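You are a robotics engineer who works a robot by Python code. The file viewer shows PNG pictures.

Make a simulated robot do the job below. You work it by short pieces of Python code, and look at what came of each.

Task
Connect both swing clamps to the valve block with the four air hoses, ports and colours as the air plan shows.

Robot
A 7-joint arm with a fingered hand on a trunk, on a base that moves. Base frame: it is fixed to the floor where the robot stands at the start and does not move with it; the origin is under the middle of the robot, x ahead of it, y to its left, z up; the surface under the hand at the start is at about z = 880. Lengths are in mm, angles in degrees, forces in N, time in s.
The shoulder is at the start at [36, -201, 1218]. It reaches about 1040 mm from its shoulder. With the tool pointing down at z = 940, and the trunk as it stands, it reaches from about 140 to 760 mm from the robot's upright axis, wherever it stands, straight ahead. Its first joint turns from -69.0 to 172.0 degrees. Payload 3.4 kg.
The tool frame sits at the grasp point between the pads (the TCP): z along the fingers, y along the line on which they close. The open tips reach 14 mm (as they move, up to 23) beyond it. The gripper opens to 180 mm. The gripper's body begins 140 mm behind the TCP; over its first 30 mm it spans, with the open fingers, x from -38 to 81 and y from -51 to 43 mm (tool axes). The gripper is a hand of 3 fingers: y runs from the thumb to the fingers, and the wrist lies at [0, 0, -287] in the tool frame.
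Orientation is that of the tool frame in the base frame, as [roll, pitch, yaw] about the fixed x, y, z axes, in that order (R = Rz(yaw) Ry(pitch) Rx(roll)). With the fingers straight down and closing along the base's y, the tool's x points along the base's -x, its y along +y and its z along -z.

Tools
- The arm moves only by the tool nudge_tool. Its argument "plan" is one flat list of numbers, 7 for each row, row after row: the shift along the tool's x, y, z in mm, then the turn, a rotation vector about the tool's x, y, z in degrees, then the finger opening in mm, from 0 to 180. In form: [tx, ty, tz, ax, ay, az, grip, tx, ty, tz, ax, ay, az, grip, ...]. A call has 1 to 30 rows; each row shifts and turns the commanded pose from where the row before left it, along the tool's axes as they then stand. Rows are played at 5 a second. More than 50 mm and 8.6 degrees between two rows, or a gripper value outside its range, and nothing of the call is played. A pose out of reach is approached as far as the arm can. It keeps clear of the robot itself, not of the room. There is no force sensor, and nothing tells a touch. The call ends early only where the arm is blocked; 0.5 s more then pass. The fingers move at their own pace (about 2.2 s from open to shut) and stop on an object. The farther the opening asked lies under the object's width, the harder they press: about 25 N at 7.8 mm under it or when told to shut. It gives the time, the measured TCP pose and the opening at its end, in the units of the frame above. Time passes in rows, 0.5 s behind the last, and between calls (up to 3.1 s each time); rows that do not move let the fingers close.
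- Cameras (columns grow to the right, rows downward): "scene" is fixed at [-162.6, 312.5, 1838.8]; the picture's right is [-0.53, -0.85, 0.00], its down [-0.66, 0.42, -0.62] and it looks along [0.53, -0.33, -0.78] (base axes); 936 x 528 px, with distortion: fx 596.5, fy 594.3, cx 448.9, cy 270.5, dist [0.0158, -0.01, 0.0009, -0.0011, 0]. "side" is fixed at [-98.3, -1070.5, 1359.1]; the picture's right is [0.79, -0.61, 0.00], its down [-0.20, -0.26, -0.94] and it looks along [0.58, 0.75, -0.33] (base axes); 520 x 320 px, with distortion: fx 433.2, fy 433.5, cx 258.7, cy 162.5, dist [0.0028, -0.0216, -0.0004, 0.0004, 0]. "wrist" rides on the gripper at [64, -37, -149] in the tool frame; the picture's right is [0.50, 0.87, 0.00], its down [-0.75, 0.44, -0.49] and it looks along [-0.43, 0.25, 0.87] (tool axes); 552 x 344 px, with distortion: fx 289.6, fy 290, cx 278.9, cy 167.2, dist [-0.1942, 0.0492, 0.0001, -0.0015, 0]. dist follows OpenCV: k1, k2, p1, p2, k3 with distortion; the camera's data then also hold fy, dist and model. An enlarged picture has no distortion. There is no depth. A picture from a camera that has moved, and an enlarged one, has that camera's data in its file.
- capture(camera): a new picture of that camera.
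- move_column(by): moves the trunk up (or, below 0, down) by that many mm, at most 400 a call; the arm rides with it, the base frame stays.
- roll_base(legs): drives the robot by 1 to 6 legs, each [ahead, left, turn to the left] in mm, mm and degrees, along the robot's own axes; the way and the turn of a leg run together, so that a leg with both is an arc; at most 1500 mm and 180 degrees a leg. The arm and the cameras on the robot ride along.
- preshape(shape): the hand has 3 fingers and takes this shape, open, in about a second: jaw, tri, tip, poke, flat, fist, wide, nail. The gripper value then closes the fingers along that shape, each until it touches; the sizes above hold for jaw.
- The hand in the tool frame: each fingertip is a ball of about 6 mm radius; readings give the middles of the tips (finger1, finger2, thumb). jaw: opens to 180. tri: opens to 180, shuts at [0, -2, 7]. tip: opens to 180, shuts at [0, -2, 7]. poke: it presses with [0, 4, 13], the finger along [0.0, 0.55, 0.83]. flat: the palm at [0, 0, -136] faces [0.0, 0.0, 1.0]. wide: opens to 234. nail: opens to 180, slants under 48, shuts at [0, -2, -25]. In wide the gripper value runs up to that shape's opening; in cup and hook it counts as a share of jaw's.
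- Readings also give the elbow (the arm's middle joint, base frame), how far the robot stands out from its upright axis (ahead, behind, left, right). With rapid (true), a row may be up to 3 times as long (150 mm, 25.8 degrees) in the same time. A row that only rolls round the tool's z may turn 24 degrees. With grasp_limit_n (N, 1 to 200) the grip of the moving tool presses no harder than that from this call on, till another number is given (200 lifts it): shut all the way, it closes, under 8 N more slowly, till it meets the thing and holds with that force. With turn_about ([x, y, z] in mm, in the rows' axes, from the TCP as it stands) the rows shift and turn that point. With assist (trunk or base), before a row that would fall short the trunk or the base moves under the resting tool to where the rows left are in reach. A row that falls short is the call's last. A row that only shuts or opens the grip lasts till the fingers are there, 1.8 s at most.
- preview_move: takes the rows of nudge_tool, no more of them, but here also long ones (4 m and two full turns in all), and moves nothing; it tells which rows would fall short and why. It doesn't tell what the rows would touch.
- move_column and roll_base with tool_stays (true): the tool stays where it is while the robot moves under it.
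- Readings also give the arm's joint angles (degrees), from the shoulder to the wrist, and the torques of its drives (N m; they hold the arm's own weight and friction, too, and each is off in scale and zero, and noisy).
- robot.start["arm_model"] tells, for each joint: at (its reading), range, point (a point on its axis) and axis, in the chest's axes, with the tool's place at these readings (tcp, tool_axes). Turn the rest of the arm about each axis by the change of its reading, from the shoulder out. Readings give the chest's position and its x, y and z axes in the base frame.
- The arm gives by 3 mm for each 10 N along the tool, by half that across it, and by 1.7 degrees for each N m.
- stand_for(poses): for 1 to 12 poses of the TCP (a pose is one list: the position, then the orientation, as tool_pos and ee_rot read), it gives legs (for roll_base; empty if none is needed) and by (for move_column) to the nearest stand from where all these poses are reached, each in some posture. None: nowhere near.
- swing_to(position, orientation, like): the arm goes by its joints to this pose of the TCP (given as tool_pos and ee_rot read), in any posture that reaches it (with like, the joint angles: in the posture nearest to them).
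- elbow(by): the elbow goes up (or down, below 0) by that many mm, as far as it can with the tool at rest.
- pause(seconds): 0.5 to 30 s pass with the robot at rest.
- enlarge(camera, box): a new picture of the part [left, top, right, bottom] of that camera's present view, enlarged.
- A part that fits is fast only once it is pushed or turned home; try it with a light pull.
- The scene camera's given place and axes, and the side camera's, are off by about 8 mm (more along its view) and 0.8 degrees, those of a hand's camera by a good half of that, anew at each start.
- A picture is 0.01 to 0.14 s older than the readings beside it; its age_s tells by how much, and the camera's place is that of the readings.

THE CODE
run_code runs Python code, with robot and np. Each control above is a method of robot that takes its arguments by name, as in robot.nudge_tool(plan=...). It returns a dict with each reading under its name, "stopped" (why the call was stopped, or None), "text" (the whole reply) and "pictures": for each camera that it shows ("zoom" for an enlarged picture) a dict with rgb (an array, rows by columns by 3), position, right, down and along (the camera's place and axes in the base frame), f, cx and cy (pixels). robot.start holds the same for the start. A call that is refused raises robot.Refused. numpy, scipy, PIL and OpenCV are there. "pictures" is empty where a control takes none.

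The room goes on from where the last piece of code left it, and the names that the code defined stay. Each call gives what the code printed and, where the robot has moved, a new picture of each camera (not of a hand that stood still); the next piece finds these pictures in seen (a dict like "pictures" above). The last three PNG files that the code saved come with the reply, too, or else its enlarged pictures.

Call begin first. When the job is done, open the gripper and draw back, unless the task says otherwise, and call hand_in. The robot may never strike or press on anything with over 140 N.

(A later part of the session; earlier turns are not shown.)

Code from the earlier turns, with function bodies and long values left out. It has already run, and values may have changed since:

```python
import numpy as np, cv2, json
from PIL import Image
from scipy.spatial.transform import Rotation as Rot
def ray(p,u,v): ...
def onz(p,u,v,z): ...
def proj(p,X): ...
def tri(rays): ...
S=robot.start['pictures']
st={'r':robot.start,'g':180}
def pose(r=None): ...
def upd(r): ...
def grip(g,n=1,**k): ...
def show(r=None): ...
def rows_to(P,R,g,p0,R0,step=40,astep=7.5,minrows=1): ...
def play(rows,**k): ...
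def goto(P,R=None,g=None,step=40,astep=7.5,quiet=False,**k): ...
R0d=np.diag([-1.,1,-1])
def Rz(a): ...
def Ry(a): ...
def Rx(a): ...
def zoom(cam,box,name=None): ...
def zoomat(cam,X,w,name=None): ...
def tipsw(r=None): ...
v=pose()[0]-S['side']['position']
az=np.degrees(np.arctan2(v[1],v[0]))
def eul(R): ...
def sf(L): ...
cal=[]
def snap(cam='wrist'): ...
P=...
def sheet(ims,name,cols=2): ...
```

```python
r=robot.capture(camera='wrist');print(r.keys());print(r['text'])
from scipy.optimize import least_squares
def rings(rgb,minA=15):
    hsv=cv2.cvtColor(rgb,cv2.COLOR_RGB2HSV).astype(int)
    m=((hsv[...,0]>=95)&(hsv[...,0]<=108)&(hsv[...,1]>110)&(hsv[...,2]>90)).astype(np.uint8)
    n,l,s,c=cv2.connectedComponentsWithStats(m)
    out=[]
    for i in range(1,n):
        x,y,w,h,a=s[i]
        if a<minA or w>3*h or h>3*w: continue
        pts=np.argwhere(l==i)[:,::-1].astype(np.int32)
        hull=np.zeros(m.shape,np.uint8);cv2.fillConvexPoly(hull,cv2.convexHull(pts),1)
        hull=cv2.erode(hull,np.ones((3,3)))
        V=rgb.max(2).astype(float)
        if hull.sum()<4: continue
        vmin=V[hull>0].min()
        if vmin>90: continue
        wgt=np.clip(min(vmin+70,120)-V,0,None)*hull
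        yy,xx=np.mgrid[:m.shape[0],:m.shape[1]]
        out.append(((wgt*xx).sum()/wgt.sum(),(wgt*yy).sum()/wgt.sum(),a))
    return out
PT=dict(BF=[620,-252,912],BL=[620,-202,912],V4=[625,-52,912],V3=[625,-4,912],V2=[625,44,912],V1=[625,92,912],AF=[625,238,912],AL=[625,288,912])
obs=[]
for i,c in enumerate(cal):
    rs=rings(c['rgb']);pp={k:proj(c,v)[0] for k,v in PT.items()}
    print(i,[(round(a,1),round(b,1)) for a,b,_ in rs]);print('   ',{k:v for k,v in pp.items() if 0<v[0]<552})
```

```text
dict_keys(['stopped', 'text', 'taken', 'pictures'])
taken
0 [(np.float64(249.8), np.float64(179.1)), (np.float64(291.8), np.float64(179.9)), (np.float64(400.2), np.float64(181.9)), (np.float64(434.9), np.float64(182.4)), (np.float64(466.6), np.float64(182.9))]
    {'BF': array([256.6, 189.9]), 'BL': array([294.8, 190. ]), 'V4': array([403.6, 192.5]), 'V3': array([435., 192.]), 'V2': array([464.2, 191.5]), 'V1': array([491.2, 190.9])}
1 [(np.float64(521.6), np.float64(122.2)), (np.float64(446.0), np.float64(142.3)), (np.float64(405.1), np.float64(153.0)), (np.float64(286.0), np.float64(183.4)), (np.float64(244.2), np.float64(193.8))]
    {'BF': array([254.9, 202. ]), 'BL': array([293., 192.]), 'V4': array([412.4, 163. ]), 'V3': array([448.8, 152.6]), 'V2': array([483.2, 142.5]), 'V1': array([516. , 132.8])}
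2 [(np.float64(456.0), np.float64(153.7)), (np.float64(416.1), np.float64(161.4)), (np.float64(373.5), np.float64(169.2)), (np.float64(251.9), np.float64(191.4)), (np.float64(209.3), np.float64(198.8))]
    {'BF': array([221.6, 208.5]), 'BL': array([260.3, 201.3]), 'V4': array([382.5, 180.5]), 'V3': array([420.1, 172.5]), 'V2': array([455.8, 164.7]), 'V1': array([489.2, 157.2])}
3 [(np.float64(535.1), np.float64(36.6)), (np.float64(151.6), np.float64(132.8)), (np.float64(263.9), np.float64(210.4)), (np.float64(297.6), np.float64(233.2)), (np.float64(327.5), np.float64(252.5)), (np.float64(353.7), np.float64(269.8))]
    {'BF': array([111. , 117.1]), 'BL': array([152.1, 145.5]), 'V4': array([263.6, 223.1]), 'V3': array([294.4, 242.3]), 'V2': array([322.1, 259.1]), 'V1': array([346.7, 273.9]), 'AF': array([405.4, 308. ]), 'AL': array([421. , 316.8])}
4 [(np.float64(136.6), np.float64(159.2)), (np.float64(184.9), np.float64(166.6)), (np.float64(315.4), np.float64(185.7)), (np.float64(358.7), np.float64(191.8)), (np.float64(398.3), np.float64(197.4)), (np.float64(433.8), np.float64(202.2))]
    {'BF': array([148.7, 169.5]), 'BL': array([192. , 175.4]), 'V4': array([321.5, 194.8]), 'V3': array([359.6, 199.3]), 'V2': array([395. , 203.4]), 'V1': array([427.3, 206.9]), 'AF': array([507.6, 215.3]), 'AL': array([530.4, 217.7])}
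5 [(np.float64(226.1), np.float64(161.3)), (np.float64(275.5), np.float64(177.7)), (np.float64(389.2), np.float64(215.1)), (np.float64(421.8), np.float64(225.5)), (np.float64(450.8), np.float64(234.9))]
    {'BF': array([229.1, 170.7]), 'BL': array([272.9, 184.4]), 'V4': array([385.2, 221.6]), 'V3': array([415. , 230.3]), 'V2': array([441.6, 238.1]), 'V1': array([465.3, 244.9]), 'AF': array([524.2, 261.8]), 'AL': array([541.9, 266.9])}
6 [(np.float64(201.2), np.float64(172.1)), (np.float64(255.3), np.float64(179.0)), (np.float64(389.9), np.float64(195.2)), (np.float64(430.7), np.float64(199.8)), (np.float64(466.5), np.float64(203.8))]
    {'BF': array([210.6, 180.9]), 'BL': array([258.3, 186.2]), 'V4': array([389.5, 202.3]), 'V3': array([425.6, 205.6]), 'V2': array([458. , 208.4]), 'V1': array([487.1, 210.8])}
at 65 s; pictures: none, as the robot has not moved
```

```python
names={0:['BF','BL','V4','V3','V2'],1:['V1','V3','V4','BL','BF'],2:['V2','V3','V4','BL','BF'],3:[None,'BL','V4','V3','V2','V1'],4:['BF','BL','V4','V3','V2','V1'],5:['BF','BL','V4','V3','V2'],6:['BF','BL','V4','V3','V2']}
obs=[]
for i,c in enumerate(cal):
    for n,(u,v,a) in zip(names[i],rings(c['rgb'])):
        if n: obs.append((i,n,u,v))
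def camR(p):
    M=np.stack([p['right'],p['down'],p['along']],1);U,_,Vt=np.linalg.svd(M);return U@Vt
def corr(p,x):
    q=dict(p);M=camR(p)
    q['position']=p['position']+M@x[:3]
    M=M@Rot.from_rotvec(np.radians(x[3:6])).as_matrix()
    q['right'],q['down'],q['along']=M.T
    return q
def bundle(cal,obs,PT,x0=np.zeros(6),sp=0.5,sa=0.15):
    ks=sorted({o[1] for o in obs});nv=len(cal)
    def res(x):
        X=dict(zip(ks,x[6:6+3*len(ks)].reshape(-1,3)));E=x[6+3*len(ks):].reshape(-1,6)
        cs=[corr(c,x[:6]+E[i]) for i,c in enumerate(cal)]
        r=[(proj(cs[i],X[n])[0]-[u,v])/0.3 for i,n,u,v in obs]
        return np.concatenate(r+[(E/[sp,sp,sp,sa,sa,sa]).ravel(),x[:3]/5,x[3:6]/0.6])
    x=np.concatenate([x0,np.array([PT[k] for k in ks],float).ravel(),np.zeros(6*nv)])
    s=least_squares(res,x,loss='soft_l1',f_scale=2)
    cov=np.linalg.inv(s.jac.T@s.jac);sd=np.sqrt(np.diag(cov))
    print('cam',np.round(s.x[:6],2).tolist(),np.round(sd[:6],2).tolist(),'rms px',0.3*np.sqrt(np.mean(s.fun[:2*len(obs)]**2)))
    X=dict(zip(ks,s.x[6:6+3*len(ks)].reshape(-1,3)))
    for j,k in enumerate(ks):print(k,X[k],sd[6+3*j:9+3*j])
    print(np.round(s.x[6+3*len(ks):].reshape(-1,6),2).tolist())
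    return s.x[:6],X
WC,PX=bundle(cal,obs,PT)
```

```text
cam [4.65, -1.36, 6.57, -0.34, -0.17, -0.37] [1.58, 2.0, 2.3, 0.28, 0.26, 0.35] rms px 0.08912016047651625
BF [ 600.9 -254.2  917.7] [1.6 1.5 2.5]
BL [ 601.2 -202.   918.1] [1.4 1.4 2.5]
V1 [606.7  89.7 916.6] [2.4 3.  3.2]
V2 [605.4  38.6 917.1] [1.8 2.2 2.8]
V3 [604.8 -11.4 917. ] [1.6 1.8 2.6]
V4 [603.5 -62.1 917.7] [1.4 1.6 2.5]
[[0.09, 0.04, -0.26, -0.03, 0.16, -0.05], [0.03, -0.29, 0.33, 0.15, -0.09, 0.04], [0.12, 0.04, 0.28, -0.01, 0.02, 0.04], [0.14, 0.09, -0.07, -0.08, 0.08, 0.02], [-0.02, -0.06, -0.45, 0.02, 0.02, -0.08], [-0.31, -0.11, -0.09, 0.04, -0.12, 0.02], [-0.02, 0.28, 0.3, -0.11, -0.08, -0.01]]
at 65 s; pictures: none, as the robot has not moved
```

```python
AM=robot.start['arm_model']
qa=np.array(AM['at']);QR=np.array(AM['range']);AP=np.array(AM['point']);AA=np.array(AM['axis']);AA/=np.linalg.norm(AA,axis=1)[:,None]
def fk(q,chest=None):
    r=st['r'];cp,cR=chest or (np.array(r['chest position']),np.array(r['chest axes']).T)
    R=np.eye(3);t=np.zeros(3)
    for i in range(7):
        Ri=Rot.from_rotvec(AA[i]*np.radians(q[i]-qa[i])).as_matrix()
        t=t+R@(AP[i]-Ri@AP[i]);R=R@Ri
        if i==2: el=R@AP[3]+t
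    return cp+cR@(R@np.array(AM['tcp'])+t),cR@R@np.array(AM['tool_axes']).T,cp+cR@el
def ik(P,R,q0=None,chest=None,marg=5):
    q0=np.array(st['r']['joint angles'] if q0 is None else q0,float)
    lo,hi=QR[:,0]+marg,QR[:,1]-marg
    def res(q):
        p,M,_=fk(q,chest)
        return np.r_[p-P,np.degrees(Rot.from_matrix(M@R.T).as_rotvec())*5,(q-q0)*0.01]
    s=least_squares(res,np.clip(q0,lo+.1,hi-.1),bounds=(lo,hi))
    return s.x,np.linalg.norm(s.fun[:6])
print(fk(st['r']['joint angles']),pose())
def goto(P,R=None,g=None,step=40,astep=7.5,quiet=False,**k):
    p0,R0=pose();P=np.array(P,float)
    if R is None:R=R0
    if g is not None: st['g']=g
    r=play(rows_to(P,R,st['g'],p0,R0,step,astep),**k)
    p1,R1=pose();e=np.degrees(Rot.from_matrix(R1@R.T).as_rotvec())
    if not quiet: print('at',p1,'err',p1-P,e,'q',r['joint angles'],'gap',r['finger_gap'])
    if np.linalg.norm(p1-P)>12 or np.linalg.norm(e)>4: print(r['text']);raise RuntimeError('fell short')
    return r
goto([450,-220,1080],R0d,60)
r=upd(robot.move_column(by=150));print(r['text'])
```

```text
(array([ 493.1, -189.4,  978.9]), array([[-0.9,  0.3,  0.4],
       [ 0.4,  0.9,  0. ],
       [-0.3,  0.1, -0.9]]), array([ 226.4, -395.6, 1491.1])) (array([ 495.6, -195.5,  977.1]), array([[-0.9,  0.3,  0.4],
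       [ 0.4,  0.9,  0. ],
       [-0.3,  0.1, -0.9]]))
at [ 451.3 -222.9 1077.5] err [ 1.3 -2.9 -2.5] [-0.  -0.3 -0.3] q [-26.2, 135.4, 31.6, 109.4, -54.9, 72.7, 128.1] gap 57.9
t: 69.5
tool_pos: [450.8, -223.0, 1226.5]
ee_rot: [180.0, 0.2, 179.7]
finger_gap: 59.5
shape: jaw
fingertips: [[32.5, 17.7, 7.9], [-31.5, 18.2, 7.1], [0.3, -36.5, 7.7]]
joint angles: [-22.3, 147.1, 16.0, 108.8, -42.0, 62.1, 116.9]
joint torques: [16.76, 6.82, 5.89, -6.1, 0.79, 0.17, -0.05]
elbow: [174.4, -405.7, 1663.2]
trunk travel left (down, up): [-475.0, 67.0]
robot x, y, heading: [-1.2, -0.6, -0.0]
stands out: [535.0, 255.0, 237.0, 492.0]
chest position: [4.1, -5.8, 1369.9]
chest axes: [[1.0, 0.0, -0.0048], [0.0, 1.0, 0.0042], [0.0048, -0.0042, 1.0]]
at 70 s; pictures: scene, wrist, side
```

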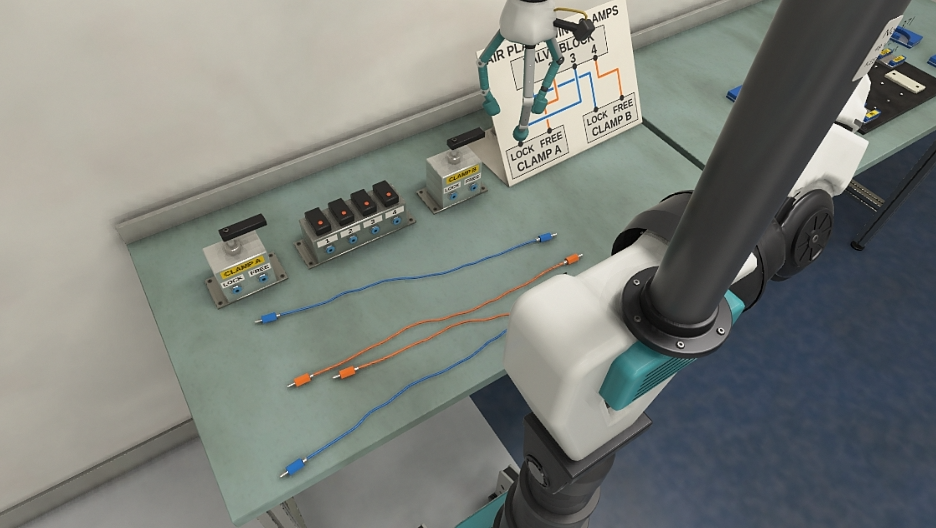

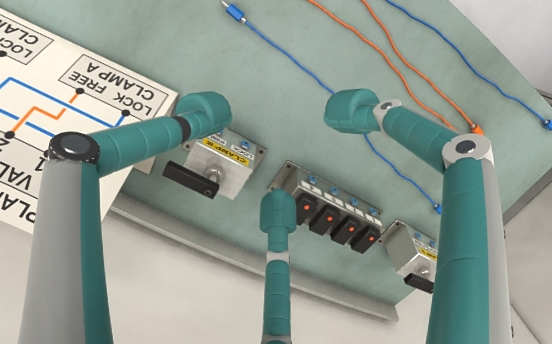

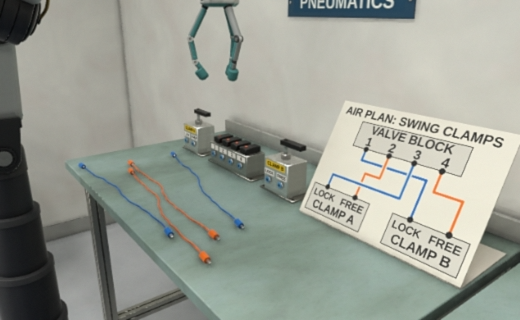

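```python
cal2=[]
for psi in [0,50,100,150,200,250]:
    d=np.array([np.cos(np.radians(30+psi)),np.sin(np.radians(30+psi)),0])
    P=np.array([625,-90,1085])-50*d
    print(psi,ik(P,Rz(psi)@R0d))
    goto(P,Rz(psi)@R0d,180);upd(robot.pause(seconds=1));cal2.append(snap())
sheet([c['rgb'] for c in cal2],'a.png')
for c in cal2:
    p,R=c['pose'];print(R.T@(c['position']-p),np.round(R.T@c['along']*100,2))
```

```text
0 (array([-61. , 142. ,  48.4,  92.8, -66. ,  60.9, 131.5]), np.float64(52.02538063636513))
at [ 561.2 -128.3 1106.7] err [-20.5 -13.3  21.7] [-0.1 -0.1 -0.1] q [-66.2, 147.0, 56.8, 86.2, -68.4, 72.9, 134.3] gap 180.0
t: 71.2
tool_pos: [561.2, -128.3, 1106.7]
ee_rot: [-179.9, 0.1, 179.9]
finger_gap: 180.0
shape: jaw
fingertips: [[82.6, 47.7, 7.8], [-83.6, 47.4, 7.1], [-0.2, -96.4, 8.2]]
joint angles: [-66.2, 147.0, 56.8, 86.2, -68.4, 72.9, 134.3]
joint torques: [24.39, 1.74, 8.53, -3.6, 0.72, 0.01, -0.06]
elbow: [336.0, -387.3, 1491.5]
out of reach, approached as far as the arm can: row 6 (row 6: joint 1, 2 at its end (1 is at the shoulder); short by 28.0 mm and 0.0 degrees)
joints allow a turn about the tool's z of: [30.0, -300.0]
trunk travel left (down, up): [-475.0, 67.0]
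robot x, y, heading: [-0.8, -0.6, -0.0]
stands out: [662.0, 255.0, 237.0, 480.0]
chest position: [4.4, -5.3, 1370.2]
chest axes: [[1.0, 0.0, -0.0048], [0.0001, 1.0, 0.0038], [0.0048, -0.0038, 1.0]]
Traceback (most recent call last):
  File "code12", line 7, in <module>
    goto(P,Rz(psi)@R0d,180);upd(robot.pause(seconds=1));cal2.append(snap())
    ~~~~^^^^^^^^^^^^^^^^^^^
  File "code11", line 28, in goto
    if np.linalg.norm(p1-P)>12 or np.linalg.norm(e)>4: print(r['text']);raise RuntimeError('fell short')
                                                                        ^^^^^^^^^^^^^^^^^^^^^^^^^^^^^^^^
RuntimeError: fell short
at 71 s; pictures: scene, wrist, side
```

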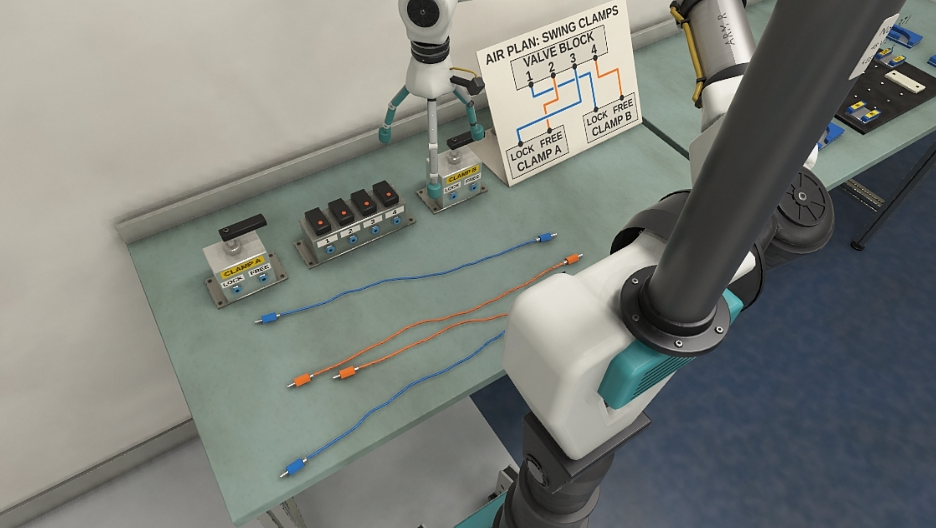

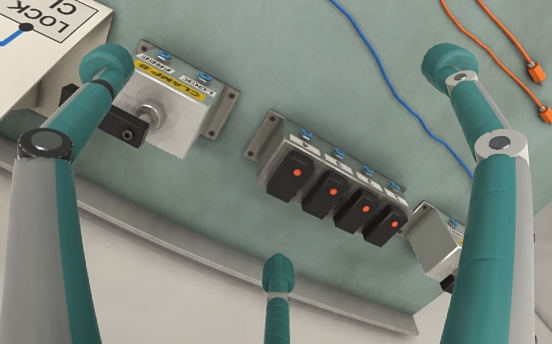

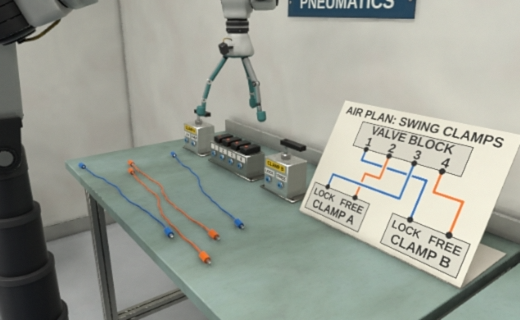

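```python
def fkfast(q):
    R=np.eye(3);t=np.zeros(3)
    for i in range(7):
        a=AA[i];th=np.radians(q[i]-qa[i]);K=np.array([[0,-a[2],a[1]],[a[2],0,-a[0]],[-a[1],a[0],0]])
        Ri=np.eye(3)+np.sin(th)*K+(1-np.cos(th))*K@K
        t=t+R@(AP[i]-Ri@AP[i]);R=R@Ri
        if i==2: el=R@AP[3]+t
    return R@np.array(AM['tcp'])+t,R@np.array(AM['tool_axes']).T,el
rng=np.random.default_rng(0)
def best(Pc,zc,n=8):
    out=[]
    mid=QR.mean(1)[:6];hw=(QR[:,1]-QR[:,0])[:6]/2
    for k in range(n):
        q0=rng.uniform(QR[:6,0]+10,QR[:6,1]-10)
        def res(q):
            p,M,_=fkfast(np.r_[q,0]);return np.r_[p-Pc,(M[:,2]-zc)*300,((q-mid)/hw)**4*1.0]
        s=least_squares(res,q0,bounds=(QR[:6,0],QR[:6,1]),max_nfev=60)
        if np.linalg.norm(s.fun[:6])<2:
            m=np.min(np.minimum(s.x-QR[:6,0],QR[:6,1]-s.x))
            if not any(np.abs(s.x-o[1]).max()<10 for o in out): out.append((m,s.x,fkfast(np.r_[s.x,0])[2]))
    return sorted(out,key=lambda o:-o[0])
for cz in [1370,1435]:
  for P in [(590,-300,925),(590,-100,925),(590,50,925),(420,-300,900),(420,0,900),(280,-300,900)]:
    o=best(np.array(P)-[4,-5,cz],np.array([0,0,-1.]),6)
    print(cz,P,[(round(a),b.round().tolist(),c.round().tolist()) for a,b,c in o[:2]])
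```

```text
1370 (590, -300, 925) [(44, [82.0, 48.0, -102.0, 72.0, -89.0, 71.0], [293.0, -462.0, -43.0]), (40, [76.0, 49.0, -92.0, 72.0, -95.0, 75.0], [286.0, -464.0, -65.0])]
1370 (590, -100, 925) [(36, [75.0, 30.0, -90.0, 72.0, -100.0, 79.0], [356.0, -358.0, -86.0]), (0, [34.0, -20.0, -1.0, 80.0, -17.0, -115.0], [248.0, -65.0, -280.0])]
1370 (590, 50, 925) [(33, [79.0, 10.0, -97.0, 60.0, -95.0, 77.0], [394.0, -234.0, -74.0])]
1370 (420, -300, 900) [(39, [65.0, 67.0, -87.0, 105.0, -105.0, 73.0], [179.0, -538.0, -71.0]), (18, [40.0, 66.0, -65.0, 126.0, 63.0, -83.0], [144.0, -537.0, -126.0])]
1370 (420, 0, 900) [(39, [77.0, 26.0, -101.0, 99.0, -105.0, 76.0], [366.0, -335.0, -86.0]), (24, [73.0, 28.0, -103.0, 120.0, 66.0, -80.0], [353.0, -350.0, -109.0])]
1370 (280, -300, 900) [(17, [31.0, 80.0, -60.0, 127.0, -114.0, 73.0], [79.0, -570.0, -67.0]), (0, [-54.0, 130.0, -8.0, 144.0, 35.0, -35.0], [233.0, -491.0, 124.0])]
1435 (590, -300, 925) [(41, [65.0, 48.0, -87.0, 90.0, 73.0, -74.0], [274.0, -459.0, -115.0]), (8, [34.0, -6.0, 14.0, 75.0, -13.0, -107.0], [258.0, -162.0, -299.0])]
1435 (590, -100, 925) [(22, [89.0, 23.0, -125.0, 90.0, 90.0, -55.0], [381.0, -324.0, -19.0]), (15, [42.0, 19.0, -53.0, 86.0, 44.0, -100.0], [282.0, -298.0, -260.0])]
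1435 (590, 50, 925) [(34, [70.0, 11.0, -95.0, 78.0, 72.0, -77.0], [377.0, -235.0, -133.0]), (31, [76.0, 8.0, -102.0, 54.0, -93.0, 70.0], [390.0, -216.0, -100.0])]
1435 (420, -300, 900) [(44, [51.0, 64.0, -79.0, 100.0, -111.0, 70.0], [178.0, -526.0, -116.0]), (24, [47.0, 65.0, -82.0, 120.0, 58.0, -73.0], [161.0, -530.0, -125.0])]
1435 (420, 0, 900) [(30, [68.0, 27.0, -107.0, 114.0, 60.0, -75.0], [346.0, -340.0, -140.0])]
1435 (280, -300, 900) [(23, [40.0, 76.0, -78.0, 121.0, -120.0, 65.0], [101.0, -561.0, -86.0]), (23, [23.0, 75.0, -59.0, 121.0, -121.0, 69.0], [83.0, -560.0, -105.0])]
at 71 s; pictures: none, as the robot has not moved
```

```python
for cz in [1300,1370,1435]:
  for P in [(590,290,925),(590,170,925),(500,170,925),(260,330,900),(260,200,900),(290,-530,900),(200,-530,900)]:
    o=best(np.array(P)-[4,-5,cz],np.array([0,0,-1.]),6)
    o=[a for a in o if a[1][4]<0 and a[1][5]>0 and a[1][2]<0]
    print(cz,P,[(round(a),b.round().tolist(),c.round().tolist()) for a,b,c in o[:1]])
goto([480,-250,1200],R0d,60)
for psi in [0,90,180,270]:
    print(psi,ik([480,-250,1200],Rz(psi)@R0d,[90,60,-90,80,-80,90,0]))
```

```text
1300 (590, 290, 925) []
1300 (590, 170, 925) [(17, [84.0, -6.0, -96.0, 45.0, -90.0, 82.0], [395.0, -122.0, -38.0])]
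1300 (500, 170, 925) [(23, [87.0, 0.0, -99.0, 69.0, -90.0, 80.0], [401.0, -163.0, -26.0])]
1300 (260, 330, 900) []
1300 (260, 200, 900) [(16, [82.0, -7.0, -101.0, 99.0, -99.0, 81.0], [392.0, -119.0, -54.0])]
1300 (290, -530, 900) [(33, [3.0, 114.0, -47.0, 107.0, -73.0, 44.0], [33.0, -556.0, 137.0])]
1300 (200, -530, 900) [(28, [66.0, 117.0, -96.0, 116.0, -92.0, 61.0], [-116.0, -553.0, 58.0])]
1370 (590, 290, 925) []
1370 (590, 170, 925) [(15, [75.0, -8.0, -88.0, 40.0, -103.0, 81.0], [382.0, -111.0, -96.0])]
1370 (500, 170, 925) [(22, [78.0, -1.0, -98.0, 65.0, -97.0, 78.0], [393.0, -158.0, -80.0])]
1370 (260, 330, 900) [(0, [62.0, -23.0, -93.0, 70.0, -116.0, 88.0], [320.0, -16.0, -158.0])]
1370 (260, 200, 900) [(17, [72.0, -6.0, -102.0, 95.0, -109.0, 82.0], [377.0, -125.0, -122.0])]
1370 (290, -530, 900) [(42, [12.0, 101.0, -53.0, 102.0, -86.0, 47.0], [26.0, -577.0, 56.0])]
1370 (200, -530, 900) [(33, [14.0, 111.0, -70.0, 111.0, -84.0, 33.0], [2.0, -564.0, 114.0])]
1435 (590, 290, 925) []
1435 (590, 170, 925) [(12, [70.0, -11.0, -91.0, 31.0, -103.0, 75.0], [367.0, -89.0, -124.0])]
1435 (500, 170, 925) [(21, [71.0, -2.0, -96.0, 59.0, -104.0, 76.0], [379.0, -148.0, -127.0])]
1435 (260, 330, 900) [(0, [54.0, -23.0, -94.0, 65.0, -124.0, 86.0], [294.0, -18.0, -202.0])]
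1435 (260, 200, 900) [(18, [63.0, -5.0, -103.0, 90.0, -117.0, 81.0], [355.0, -131.0, -175.0])]
1435 (290, -530, 900) [(48, [-14.0, 95.0, -33.0, 96.0, -89.0, 43.0], [47.0, -580.0, 12.0])]
1435 (200, -530, 900) [(39, [3.0, 103.0, -63.0, 105.0, -89.0, 29.0], [29.0, -576.0, 63.0])]
at [ 482.4 -255.6 1199.2] err [ 2.4 -5.6 -0.8] [-0.  -0.1 -0.1] q [-47.7, 127.3, 50.4, 100.4, -67.2, 82.4, 127.6] gap 59.9
0 (array([104.8,  58.2, -92.1,  99.9, -80.5,  98.8, 132.3]), np.float64(0.0041598656948752125))
90 (array([102.1,  58.1, -88.4,  99.8, -81.7, 100.4,  42.6]), np.float64(0.0015954217243917292))
180 (array([ 99.9,  58. , -85.5,  99.8, -82.6, 101.6, -47.3]), np.float64(0.0011497404893764838))
270 (array([  98.1,   57.9,  -83.2,   99.8,  -83.4,  102.6, -137.1]), np.float64(0.003665956066813214))
at 74 s; pictures: scene, wrist, side
```

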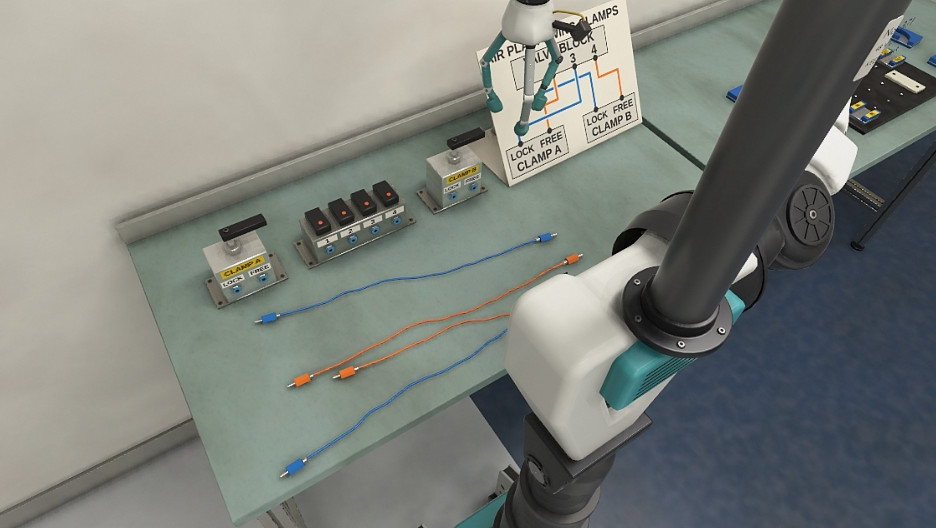

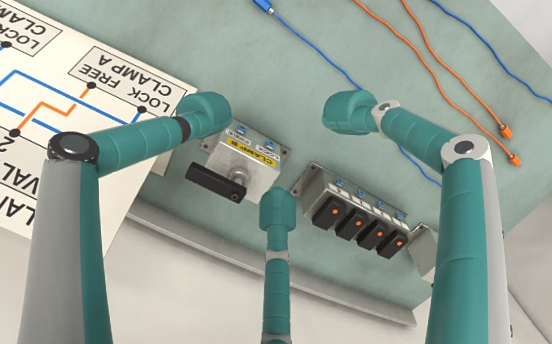

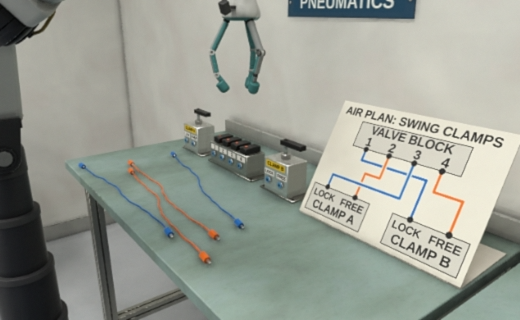

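```python
q,e=ik([450,-250,1250],R0d,[100,58,-88,100,-82,100,130]);print(q,e)
r=upd(robot.swing_to(position=[450,-250,1250],orientation=eul(R0d),like=[float(a) for a in q]));print(r['text'])
```

```text
[105.8  59.3 -85.2 102.6 -77.8 105.9 135.3] 0.00024043532317126595
t: 81.0
tool_pos: [450.9, -250.4, 1250.2]
ee_rot: [179.8, -0.1, -179.9]
finger_gap: 59.9
shape: jaw
fingertips: [[31.5, 16.9, 7.2], [-30.8, 18.0, 6.9], [0.0, -36.8, 6.8]]
joint angles: [104.4, 59.1, -84.3, 103.7, -78.4, 105.5, 136.5]
joint torques: [18.29, -3.83, 8.98, -1.74, 0.83, 0.06, 0.03]
elbow: [236.9, -514.1, 1437.6]
trunk travel left (down, up): [-475.0, 67.0]
robot x, y, heading: [-1.1, -0.6, -0.0]
stands out: [552.0, 255.0, 237.0, 597.0]
chest position: [3.6, -7.0, 1379.3]
chest axes: [[1.0, 0.0, -0.0042], [0.0, 1.0, 0.0049], [0.0042, -0.0049, 1.0]]
at 81 s; pictures: scene, wrist, side
```

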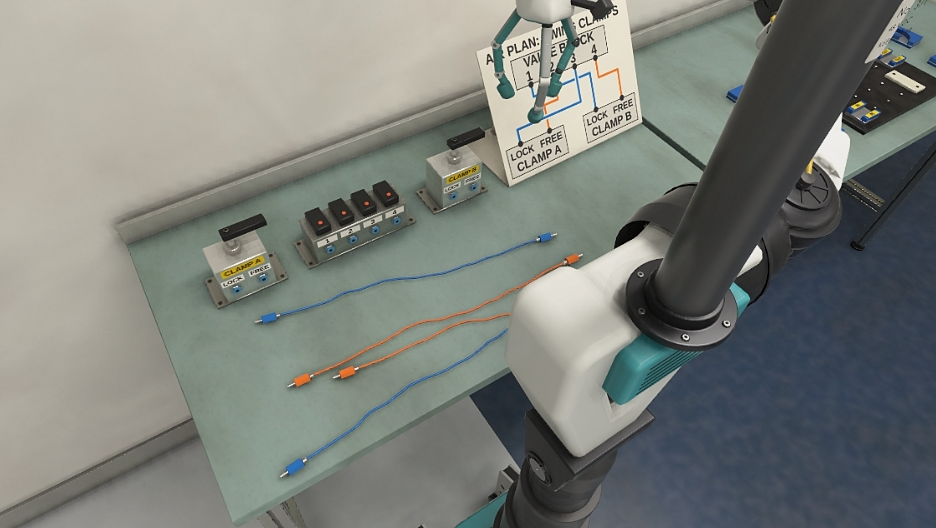

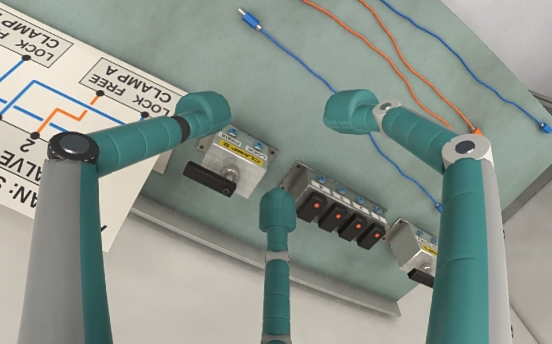

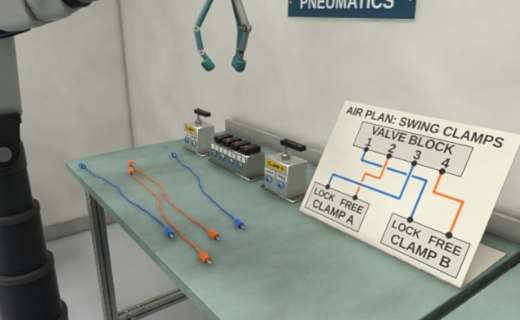

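```python
cal2=[]
for psi in [0,50,100,150,200,250]:
    d=np.array([np.cos(np.radians(30+psi)),np.sin(np.radians(30+psi)),0])
    P=np.array([600,-50,1085])-40*d
    goto(P,Rz(psi)@R0d,180);upd(robot.pause(seconds=1));cal2.append(snap())
sheet([c['rgb'] for c in cal2],'a.png')
for c in cal2:
    p,R=c['pose'];print(R.T@(c['position']-p),np.round(R.T@c['along']*100,2))
```

```text
at [ 567.   -71.6 1083.3] err [ 1.6 -1.6 -1.7] [-0.1 -0.   0. ] q [90.8, 30.2, -90.5, 81.8, -89.7, 90.0, 141.6] gap 180.2
at [ 590.5  -88.  1086.6] err [-2.6  1.4  1.6] [0.2 0.1 0.2] q [90.2, 30.2, -90.2, 77.2, -90.0, 89.8, 86.9] gap 180.2
at [ 624.4  -80.6 1085.3] err [-1.3  0.   0.3] [-0.1 -0.   0. ] q [90.0, 26.0, -89.9, 68.4, -90.5, 90.0, 32.4] gap 180.2
at [ 641.   -49.4 1083.4] err [ 1.   0.6 -1.6] [-0.1 -0.   0.3] q [89.7, 20.6, -89.7, 62.1, -90.6, 90.0, -18.9] gap 180.2
at [ 625.6  -19.8 1084.8] err [-0.1 -0.4 -0.2] [-0.   0.3  0.1] q [89.7, 18.4, -89.5, 63.6, -90.6, 90.3, -64.8] gap 180.2
at [ 594.    -8.8 1086.6] err [0.9 1.8 1.6] [ 0.2 -0.2 -0.3] q [89.7, 20.4, -89.4, 71.7, -90.8, 90.2, -108.3] gap 180.2
[  65.2  -36.1 -150. ] [-42.5  24.8  87. ]
[  65.2  -38.3 -149.8] [-42.6  24.8  87. ]
[  64.4  -38.1 -150.1] [-42.6  24.6  87.1]
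[  63.6  -36.  -150. ] [-42.9  24.6  86.9]
[  63.   -36.6 -151.1] [-42.7  24.5  87. ]
[  64.2  -37.4 -149.1] [-42.7  24.7  87. ]
at 99 s; pictures: scene, wrist, side, a.png
```

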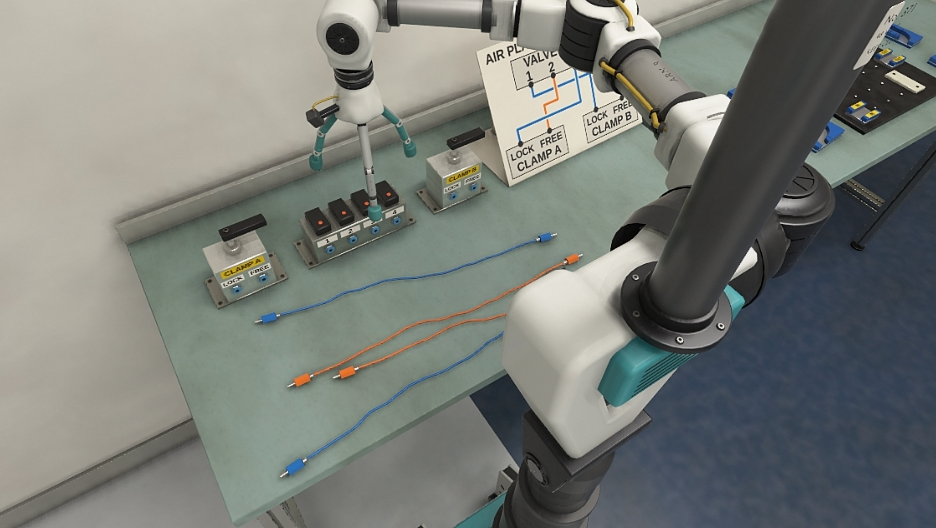

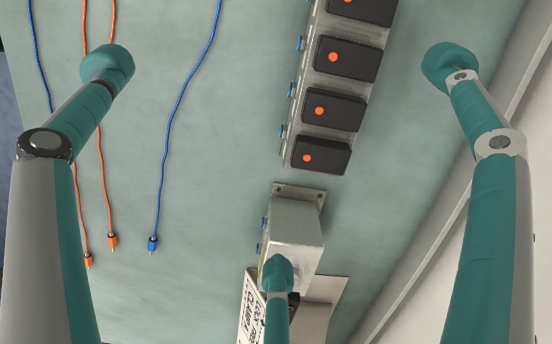

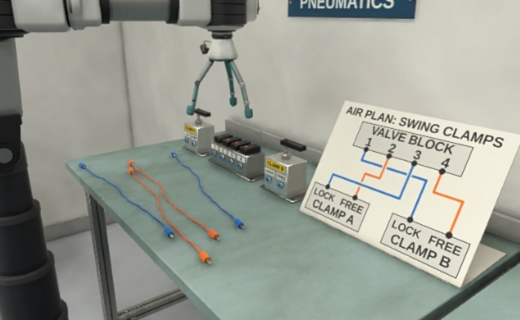

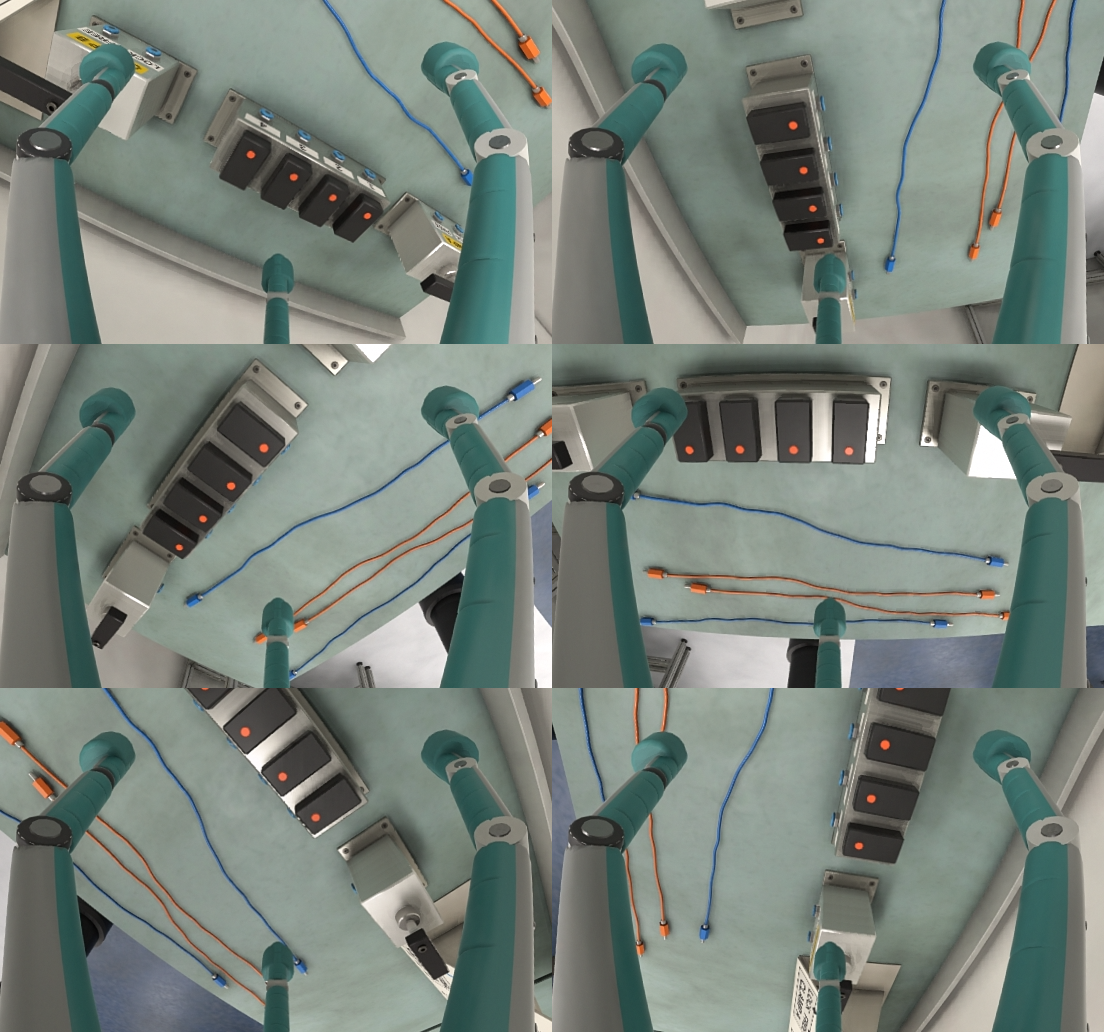

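```python
def blobs(rgb,col,k=3,minA=10):
    a=rgb.astype(float)
    if col=='o': m=(a[...,0]-a[...,2]>80)&(a[...,0]-a[...,1]>55)
    else: m=(a[...,2]-a[...,0]>60)&(a[...,2]-a[...,1]>25)
    m=m.astype(np.uint8)
    if k>1: m=cv2.morphologyEx(m,cv2.MORPH_OPEN,np.ones((k,k)))
    n,l,s,c=cv2.connectedComponentsWithStats(m)
    return [(c[i][0],c[i][1],s[i][4]) for i in range(1,n) if s[i][4]>=minA]
c0,c1=corr(cal2[0],WC),corr(cal2[1],WC)
D={}
for n,a,b in [('D4',(250,155),(241,125)),('D3',(294,177),(251,170)),('D2',(333,198),(260,208)),('D1',(368,216),(268,241))]:
    D[n],e=tri([ray(c0,*a),ray(c1,*b)]);print(n,D[n],e)
allc=cal+cal2;obs2=list(obs)
for i,c in enumerate(allc):
    bs=blobs(c['rgb'],'o',1,10)
    for n,X in D.items():
        uv=proj(corr(c,WC),X)[0]
        cand=[b for b in bs if np.hypot(b[0]-uv[0],b[1]-uv[1])<10 and b[2]<120 and 6<b[1]<338]
        if len(cand)==1: obs2.append((i,n,cand[0][0],cand[0][1]))
print(len(obs2))
WC,PX=bundle(allc,obs2,{**PX,**D},WC,sp=0.7)
```

```text
D4 [629.  -63.8 972.4] [2.2 2.2]
D3 [631.  -11.2 967.9] [1.9 1.9]
D2 [631.9  39.8 968.4] [2. 2.]
D1 [632.2  91.1 969.2] [1.4 1.4]
74
cam [1.86, -1.84, 5.05, -0.55, -0.28, -0.25] [0.91, 1.55, 2.28, 0.2, 0.18, 0.22] rms px 0.09580800704813289
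BF [ 600.1 -257.4  920. ] [1.1 0.8 2.3]
BL [ 600.5 -205.2  920.4] [0.9 0.6 2.3]
D1 [633.5  83.7 975.9] [0.9 1.  2.4]
D2 [632.6  33.6 975.9] [0.7 0.7 2.4]
D3 [631.7 -16.4 976. ] [0.5 0.6 2.4]
D4 [630.9 -66.4 976. ] [0.5 0.4 2.3]
V1 [606.8  85.6 918.9] [1.4 1.7 2.9]
V2 [605.   34.3 919.9] [0.9 1.  2.5]
V3 [604.4 -15.4 919.6] [0.7 0.7 2.4]
V4 [603.  -65.8 920.2] [0.7 0.5 2.4]
[[0.24, 0.06, -0.36, 0.02, 0.17, -0.02], [0.07, -0.23, 0.73, 0.05, -0.08, 0.09], [0.24, 0.26, 0.86, -0.07, 0.02, 0.06], [0.54, -0.49, -0.43, 0.1, 0.15, 0.05], [0.02, 0.01, -0.48, -0.01, -0.01, -0.11], [-0.38, -0.34, -0.23, 0.07, -0.06, 0.02], [-0.02, 0.62, 0.38, -0.15, -0.07, -0.02], [-0.61, 0.1, -0.23, -0.04, -0.11, 0.0], [0.01, 0.47, 0.2, -0.07, 0.01, -0.03], [0.33, 0.3, -0.03, -0.09, 0.07, -0.03], [0.17, -0.29, -0.1, 0.06, 0.02, 0.05], [-0.07, -0.72, -0.07, 0.16, -0.01, -0.02], [-0.55, 0.17, 0.0, -0.05, -0.09, -0.06]]
at 99 s; pictures: none, as the robot has not moved
```

```python
st['cmd']=pose();LOG=[]
def sync(): st['cmd']=pose();LOG.clear()
def go(P=None,R=None,g=None,step=40,astep=7.5,quiet=False,hold=0,tol=12,**k):
    p0,R0=st['cmd']
    P=p0 if P is None else np.array(P,float)
    if R is None:R=R0
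    if g is not None: st['g']=g
    r=play(rows_to(P,R,st['g'],p0,R0,step,astep)+[[0,0,0,0,0,0,st['g']]]*hold,**k)
    st['cmd']=(P,R)
    p1,R1=pose();e=np.degrees(Rot.from_matrix(R1@R.T).as_rotvec())
    if not quiet: print('at',p1,'err',p1-P,e,'q',np.round(r['joint angles']),'gap',r['finger_gap'])
    if r['stopped'] or 'out of reach' in r['text'] or np.linalg.norm(p1-P)>tol or np.linalg.norm(e)>4:
        print(r['text']);sync();raise RuntimeError('fell short')
    LOG.append(np.r_[p1-P,e])
    return r
def rel(d,**k): return go(st['cmd'][0]+np.array(d,float),**k)
def resync(n=8):
    m=np.mean(LOG[-n:],0);P,R=st['cmd'];print('resync',np.round(m,2).tolist(),np.round(np.std(LOG[-n:],0),2).tolist())
    st['cmd']=(P+m[:3],Rot.from_rotvec(np.radians(m[3:])).as_matrix()@R);LOG.clear()
def wsnap():
    return corr(snap(),WC)
def wzoom(X,w,name=None):
    p=wsnap();H,W=p['rgb'].shape[:2]
    u,v=proj(p,X)[0];h=w*H/W
    u=np.clip(u,w/2,W-w/2);v=np.clip(v,h/2,H-h/2)
    return corr(zoom('wrist',[u-w/2,v-h/2,u+w/2,v+h/2],name),WC)
cs=[corr(c,WC) for c in allc]
print(tri([ray(cs[0],189,27),ray(cs[10],996-552,561-344),ray(cs[9],517,392-344),ray(cs[12],153,243)]))
go([500,-200,1060],Rz(150)@R0d,hold=2)
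go([440,-310,1000],Rz(150)@R0d,hold=2)
for d in [[0,0,-10],[5,0,-10],[-5,0,-10],[0,5,-10],[0,-5,-10]]: rel(d,hold=2)
resync()
```

```text
(array([ 424.7, -319.8,  885.5]), array([2.4, 2.6, 3.9, 1.4]))
at [ 499.2 -200.3 1060. ] err [-0.8 -0.3  0. ] [-0.2 -0.5  0.4] q [ 86.  51. -88. 100. -94.  89. -12.] gap 180.2
at [ 442.7 -311.5  999.3] err [ 2.7 -1.5 -0.7] [-0.3 -0.4  0.5] q [ 81.  69. -90. 108. -97.  83. -22.] gap 180.2
at [ 441.7 -311.2  990. ] err [ 1.7 -1.2  0. ] [-0.3 -0.4  0.5] q [ 80.  69. -90. 107. -97.  82. -22.] gap 180.2
at [ 448.  -311.7  981.7] err [ 3.  -1.7  1.7] [-0.3 -0.3  0.5] q [ 79.  68. -90. 106. -98.  81. -22.] gap 180.2
at [ 441.5 -311.9  971.8] err [ 1.5 -1.9  1.8] [-0.3 -0.4  0.5] q [ 78.  69. -91. 106. -99.  80. -22.] gap 180.2
at [ 440.6 -307.4  960.3] err [ 0.6 -2.4  0.3] [-0.3 -0.3  0.5] q [  76.   68.  -91.  106. -100.   78.  -21.] gap 180.2
at [ 441.6 -311.7  949.2] err [ 1.6 -1.7 -0.8] [-0.3 -0.3  0.5] q [  75.   68.  -92.  105. -100.   77.  -22.] gap 180.2
resync [1.47, -1.53, 0.33, -0.29, -0.36, 0.49] [1.19, 0.61, 0.97, 0.06, 0.06, 0.03]
at 109 s; pictures: scene, wrist, side
```

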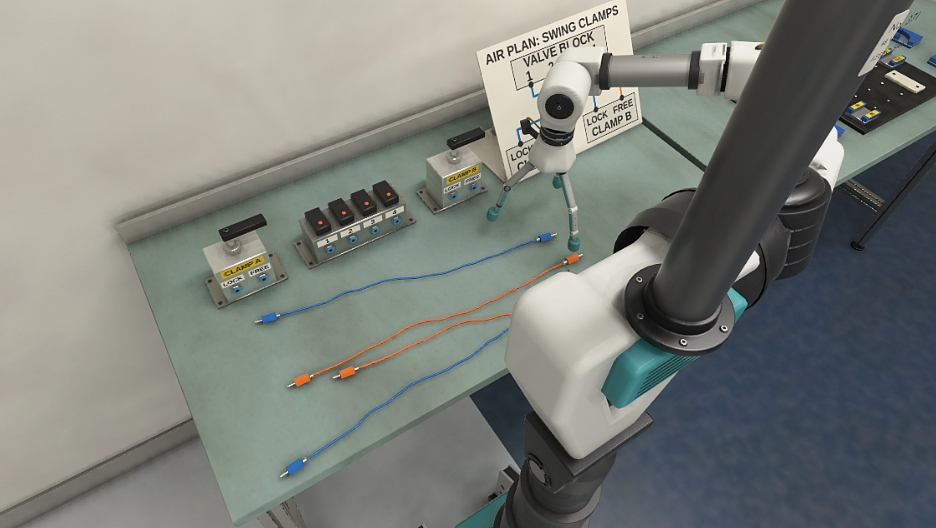

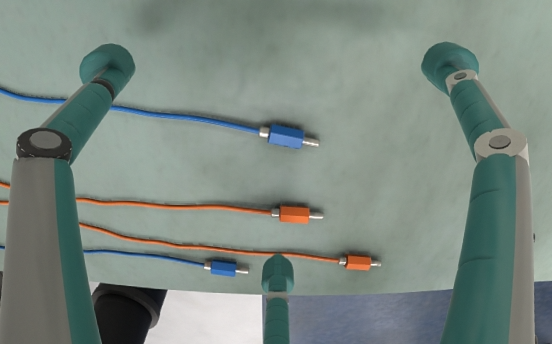

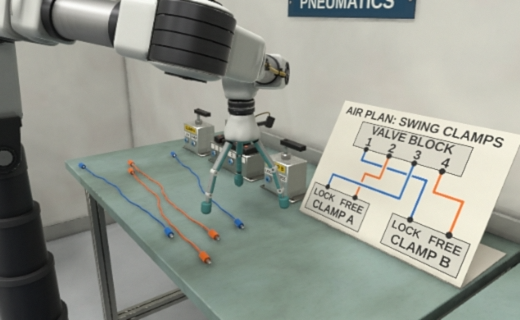

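```python
X=np.array([425,-320,886.])
za=wzoom(X,92,'a.png');print(za['f'],np.linalg.norm(X-za['position']),za['position'])
go([425,-300,960],Rz(240)@R0d,hold=3)
zb=wzoom(X,92,'b.png');print(zb['f'],np.linalg.norm(X-zb['position']),zb['position'])
zoomat('side',X,87,'c.png');
```

```text
1711.8 225.17746661404712 [ 513.7 -314.2 1092.9]
at [ 423.9 -300.2  959.1] err [-1.1 -0.2 -0.9] [-0.3  0.2 -0.4] q [  79.   69.  -95.  109.  -99.   78. -108.] gap 180.2
1711.8 236.36295801314773 [ 426.1 -226.3 1103. ]
at 112 s; pictures: scene, wrist, side, a.png, b.png, c.png
```

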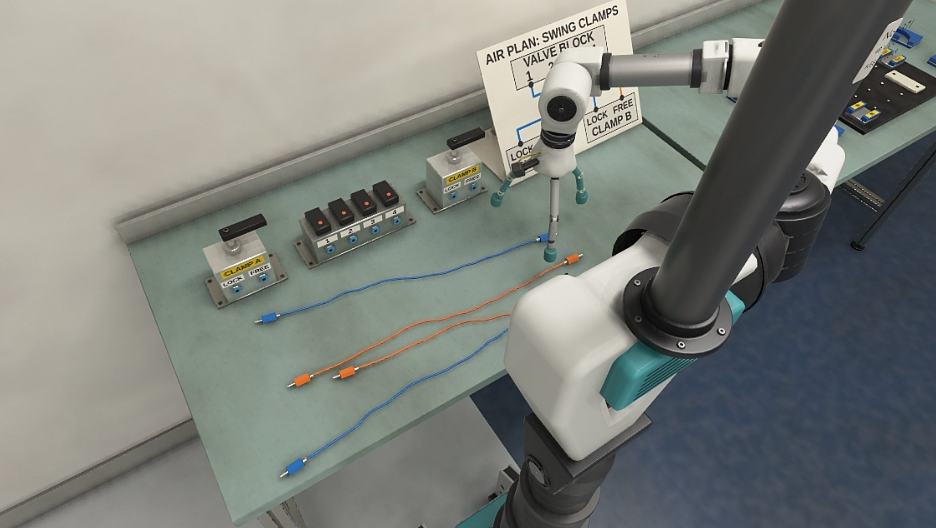

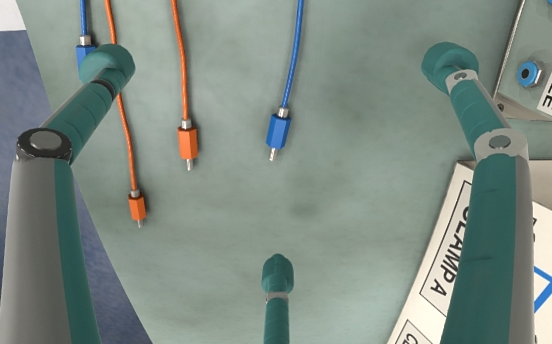

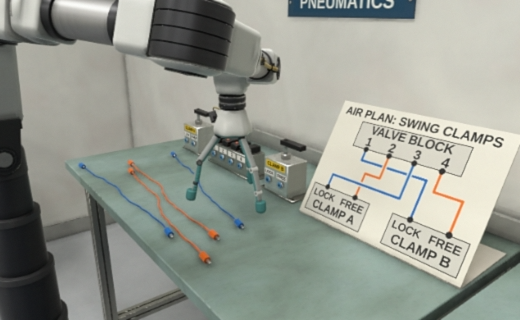

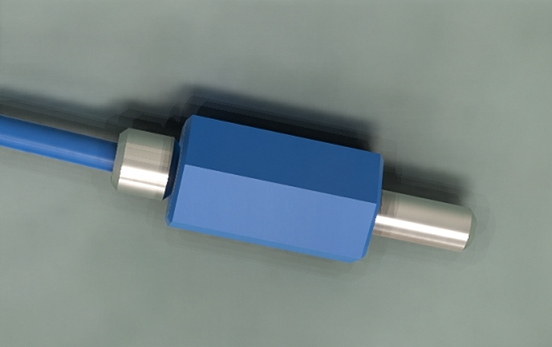

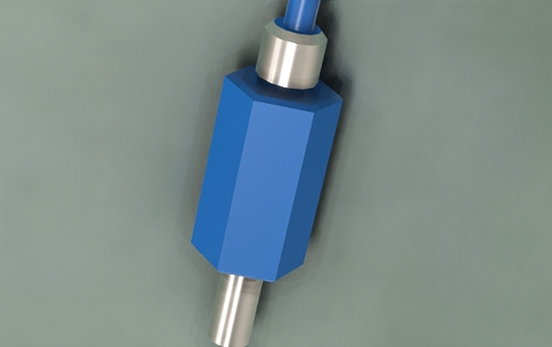

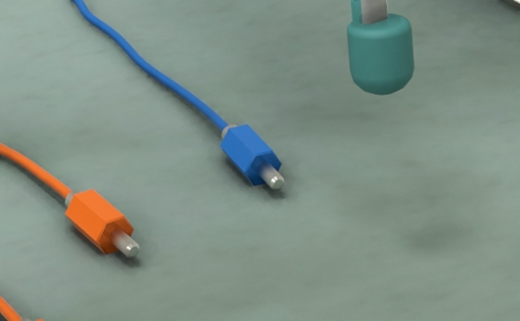

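```python
go([460,-400,980],Rz(240)@R0d,25,hold=8)
go([490,-420,910],Rz(240)@R0d,25,hold=3)
for z in range(906,892,-2):
    r=go([490,-420,z],quiet=True,hold=1)
    print(z,r['tool_pos'],np.array(r['fingertips']).mean(0),r['finger_gap'],r['joint torques'][:6])
zs=zoomat('side',[490,-420,890],87,'c.png');
```

```text
at [ 459.6 -397.4  978.7] err [-0.4  2.6 -1.3] [-0.4  0.1 -0.4] q [  80.   74.  -92.   98.  -95.   79. -125.] gap 24.6
at [ 489.3 -418.8  908.7] err [-0.7  1.2 -1.3] [-0.4  0.1 -0.4] q [  77.   69.  -97.   87.  -94.   70. -131.] gap 23.8
906 [490.4, -420.2, 904.8] [-0.1 -0.3  7.2] 23.8 [16.91, 3.24, 9.06, -0.06, 0.69, 0.0]
904 [490.2, -421.5, 903.2] [-0.1 -0.3  7.2] 23.8 [17.07, 3.51, 9.02, -0.02, 0.84, -0.01]
902 [488.8, -421.5, 900.9] [-0.1 -0.3  7.2] 23.8 [16.85, 3.49, 9.3, 0.2, 0.84, -0.01]
900 [489.7, -422.1, 899.9] [-0.1 -0.3  7.2] 23.8 [16.87, 3.38, 9.22, 0.76, 0.71, -0.01]
898 [489.1, -421.9, 897.9] [-0.1 -0.3  7.2] 23.8 [16.93, 3.58, 9.12, 0.11, 0.74, -0.01]
896 [490.7, -420.3, 895.2] [-0.1 -0.3  7.2] 23.8 [16.96, 3.87, 8.96, 0.59, 0.76, 0.0]
894 [491.0, -420.4, 894.8] [-0.2 -0.1  7.1] 24.0 [15.94, 3.0, 8.06, 0.69, 0.74, 0.01]
at 120 s; pictures: scene, wrist, side, c.png
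```

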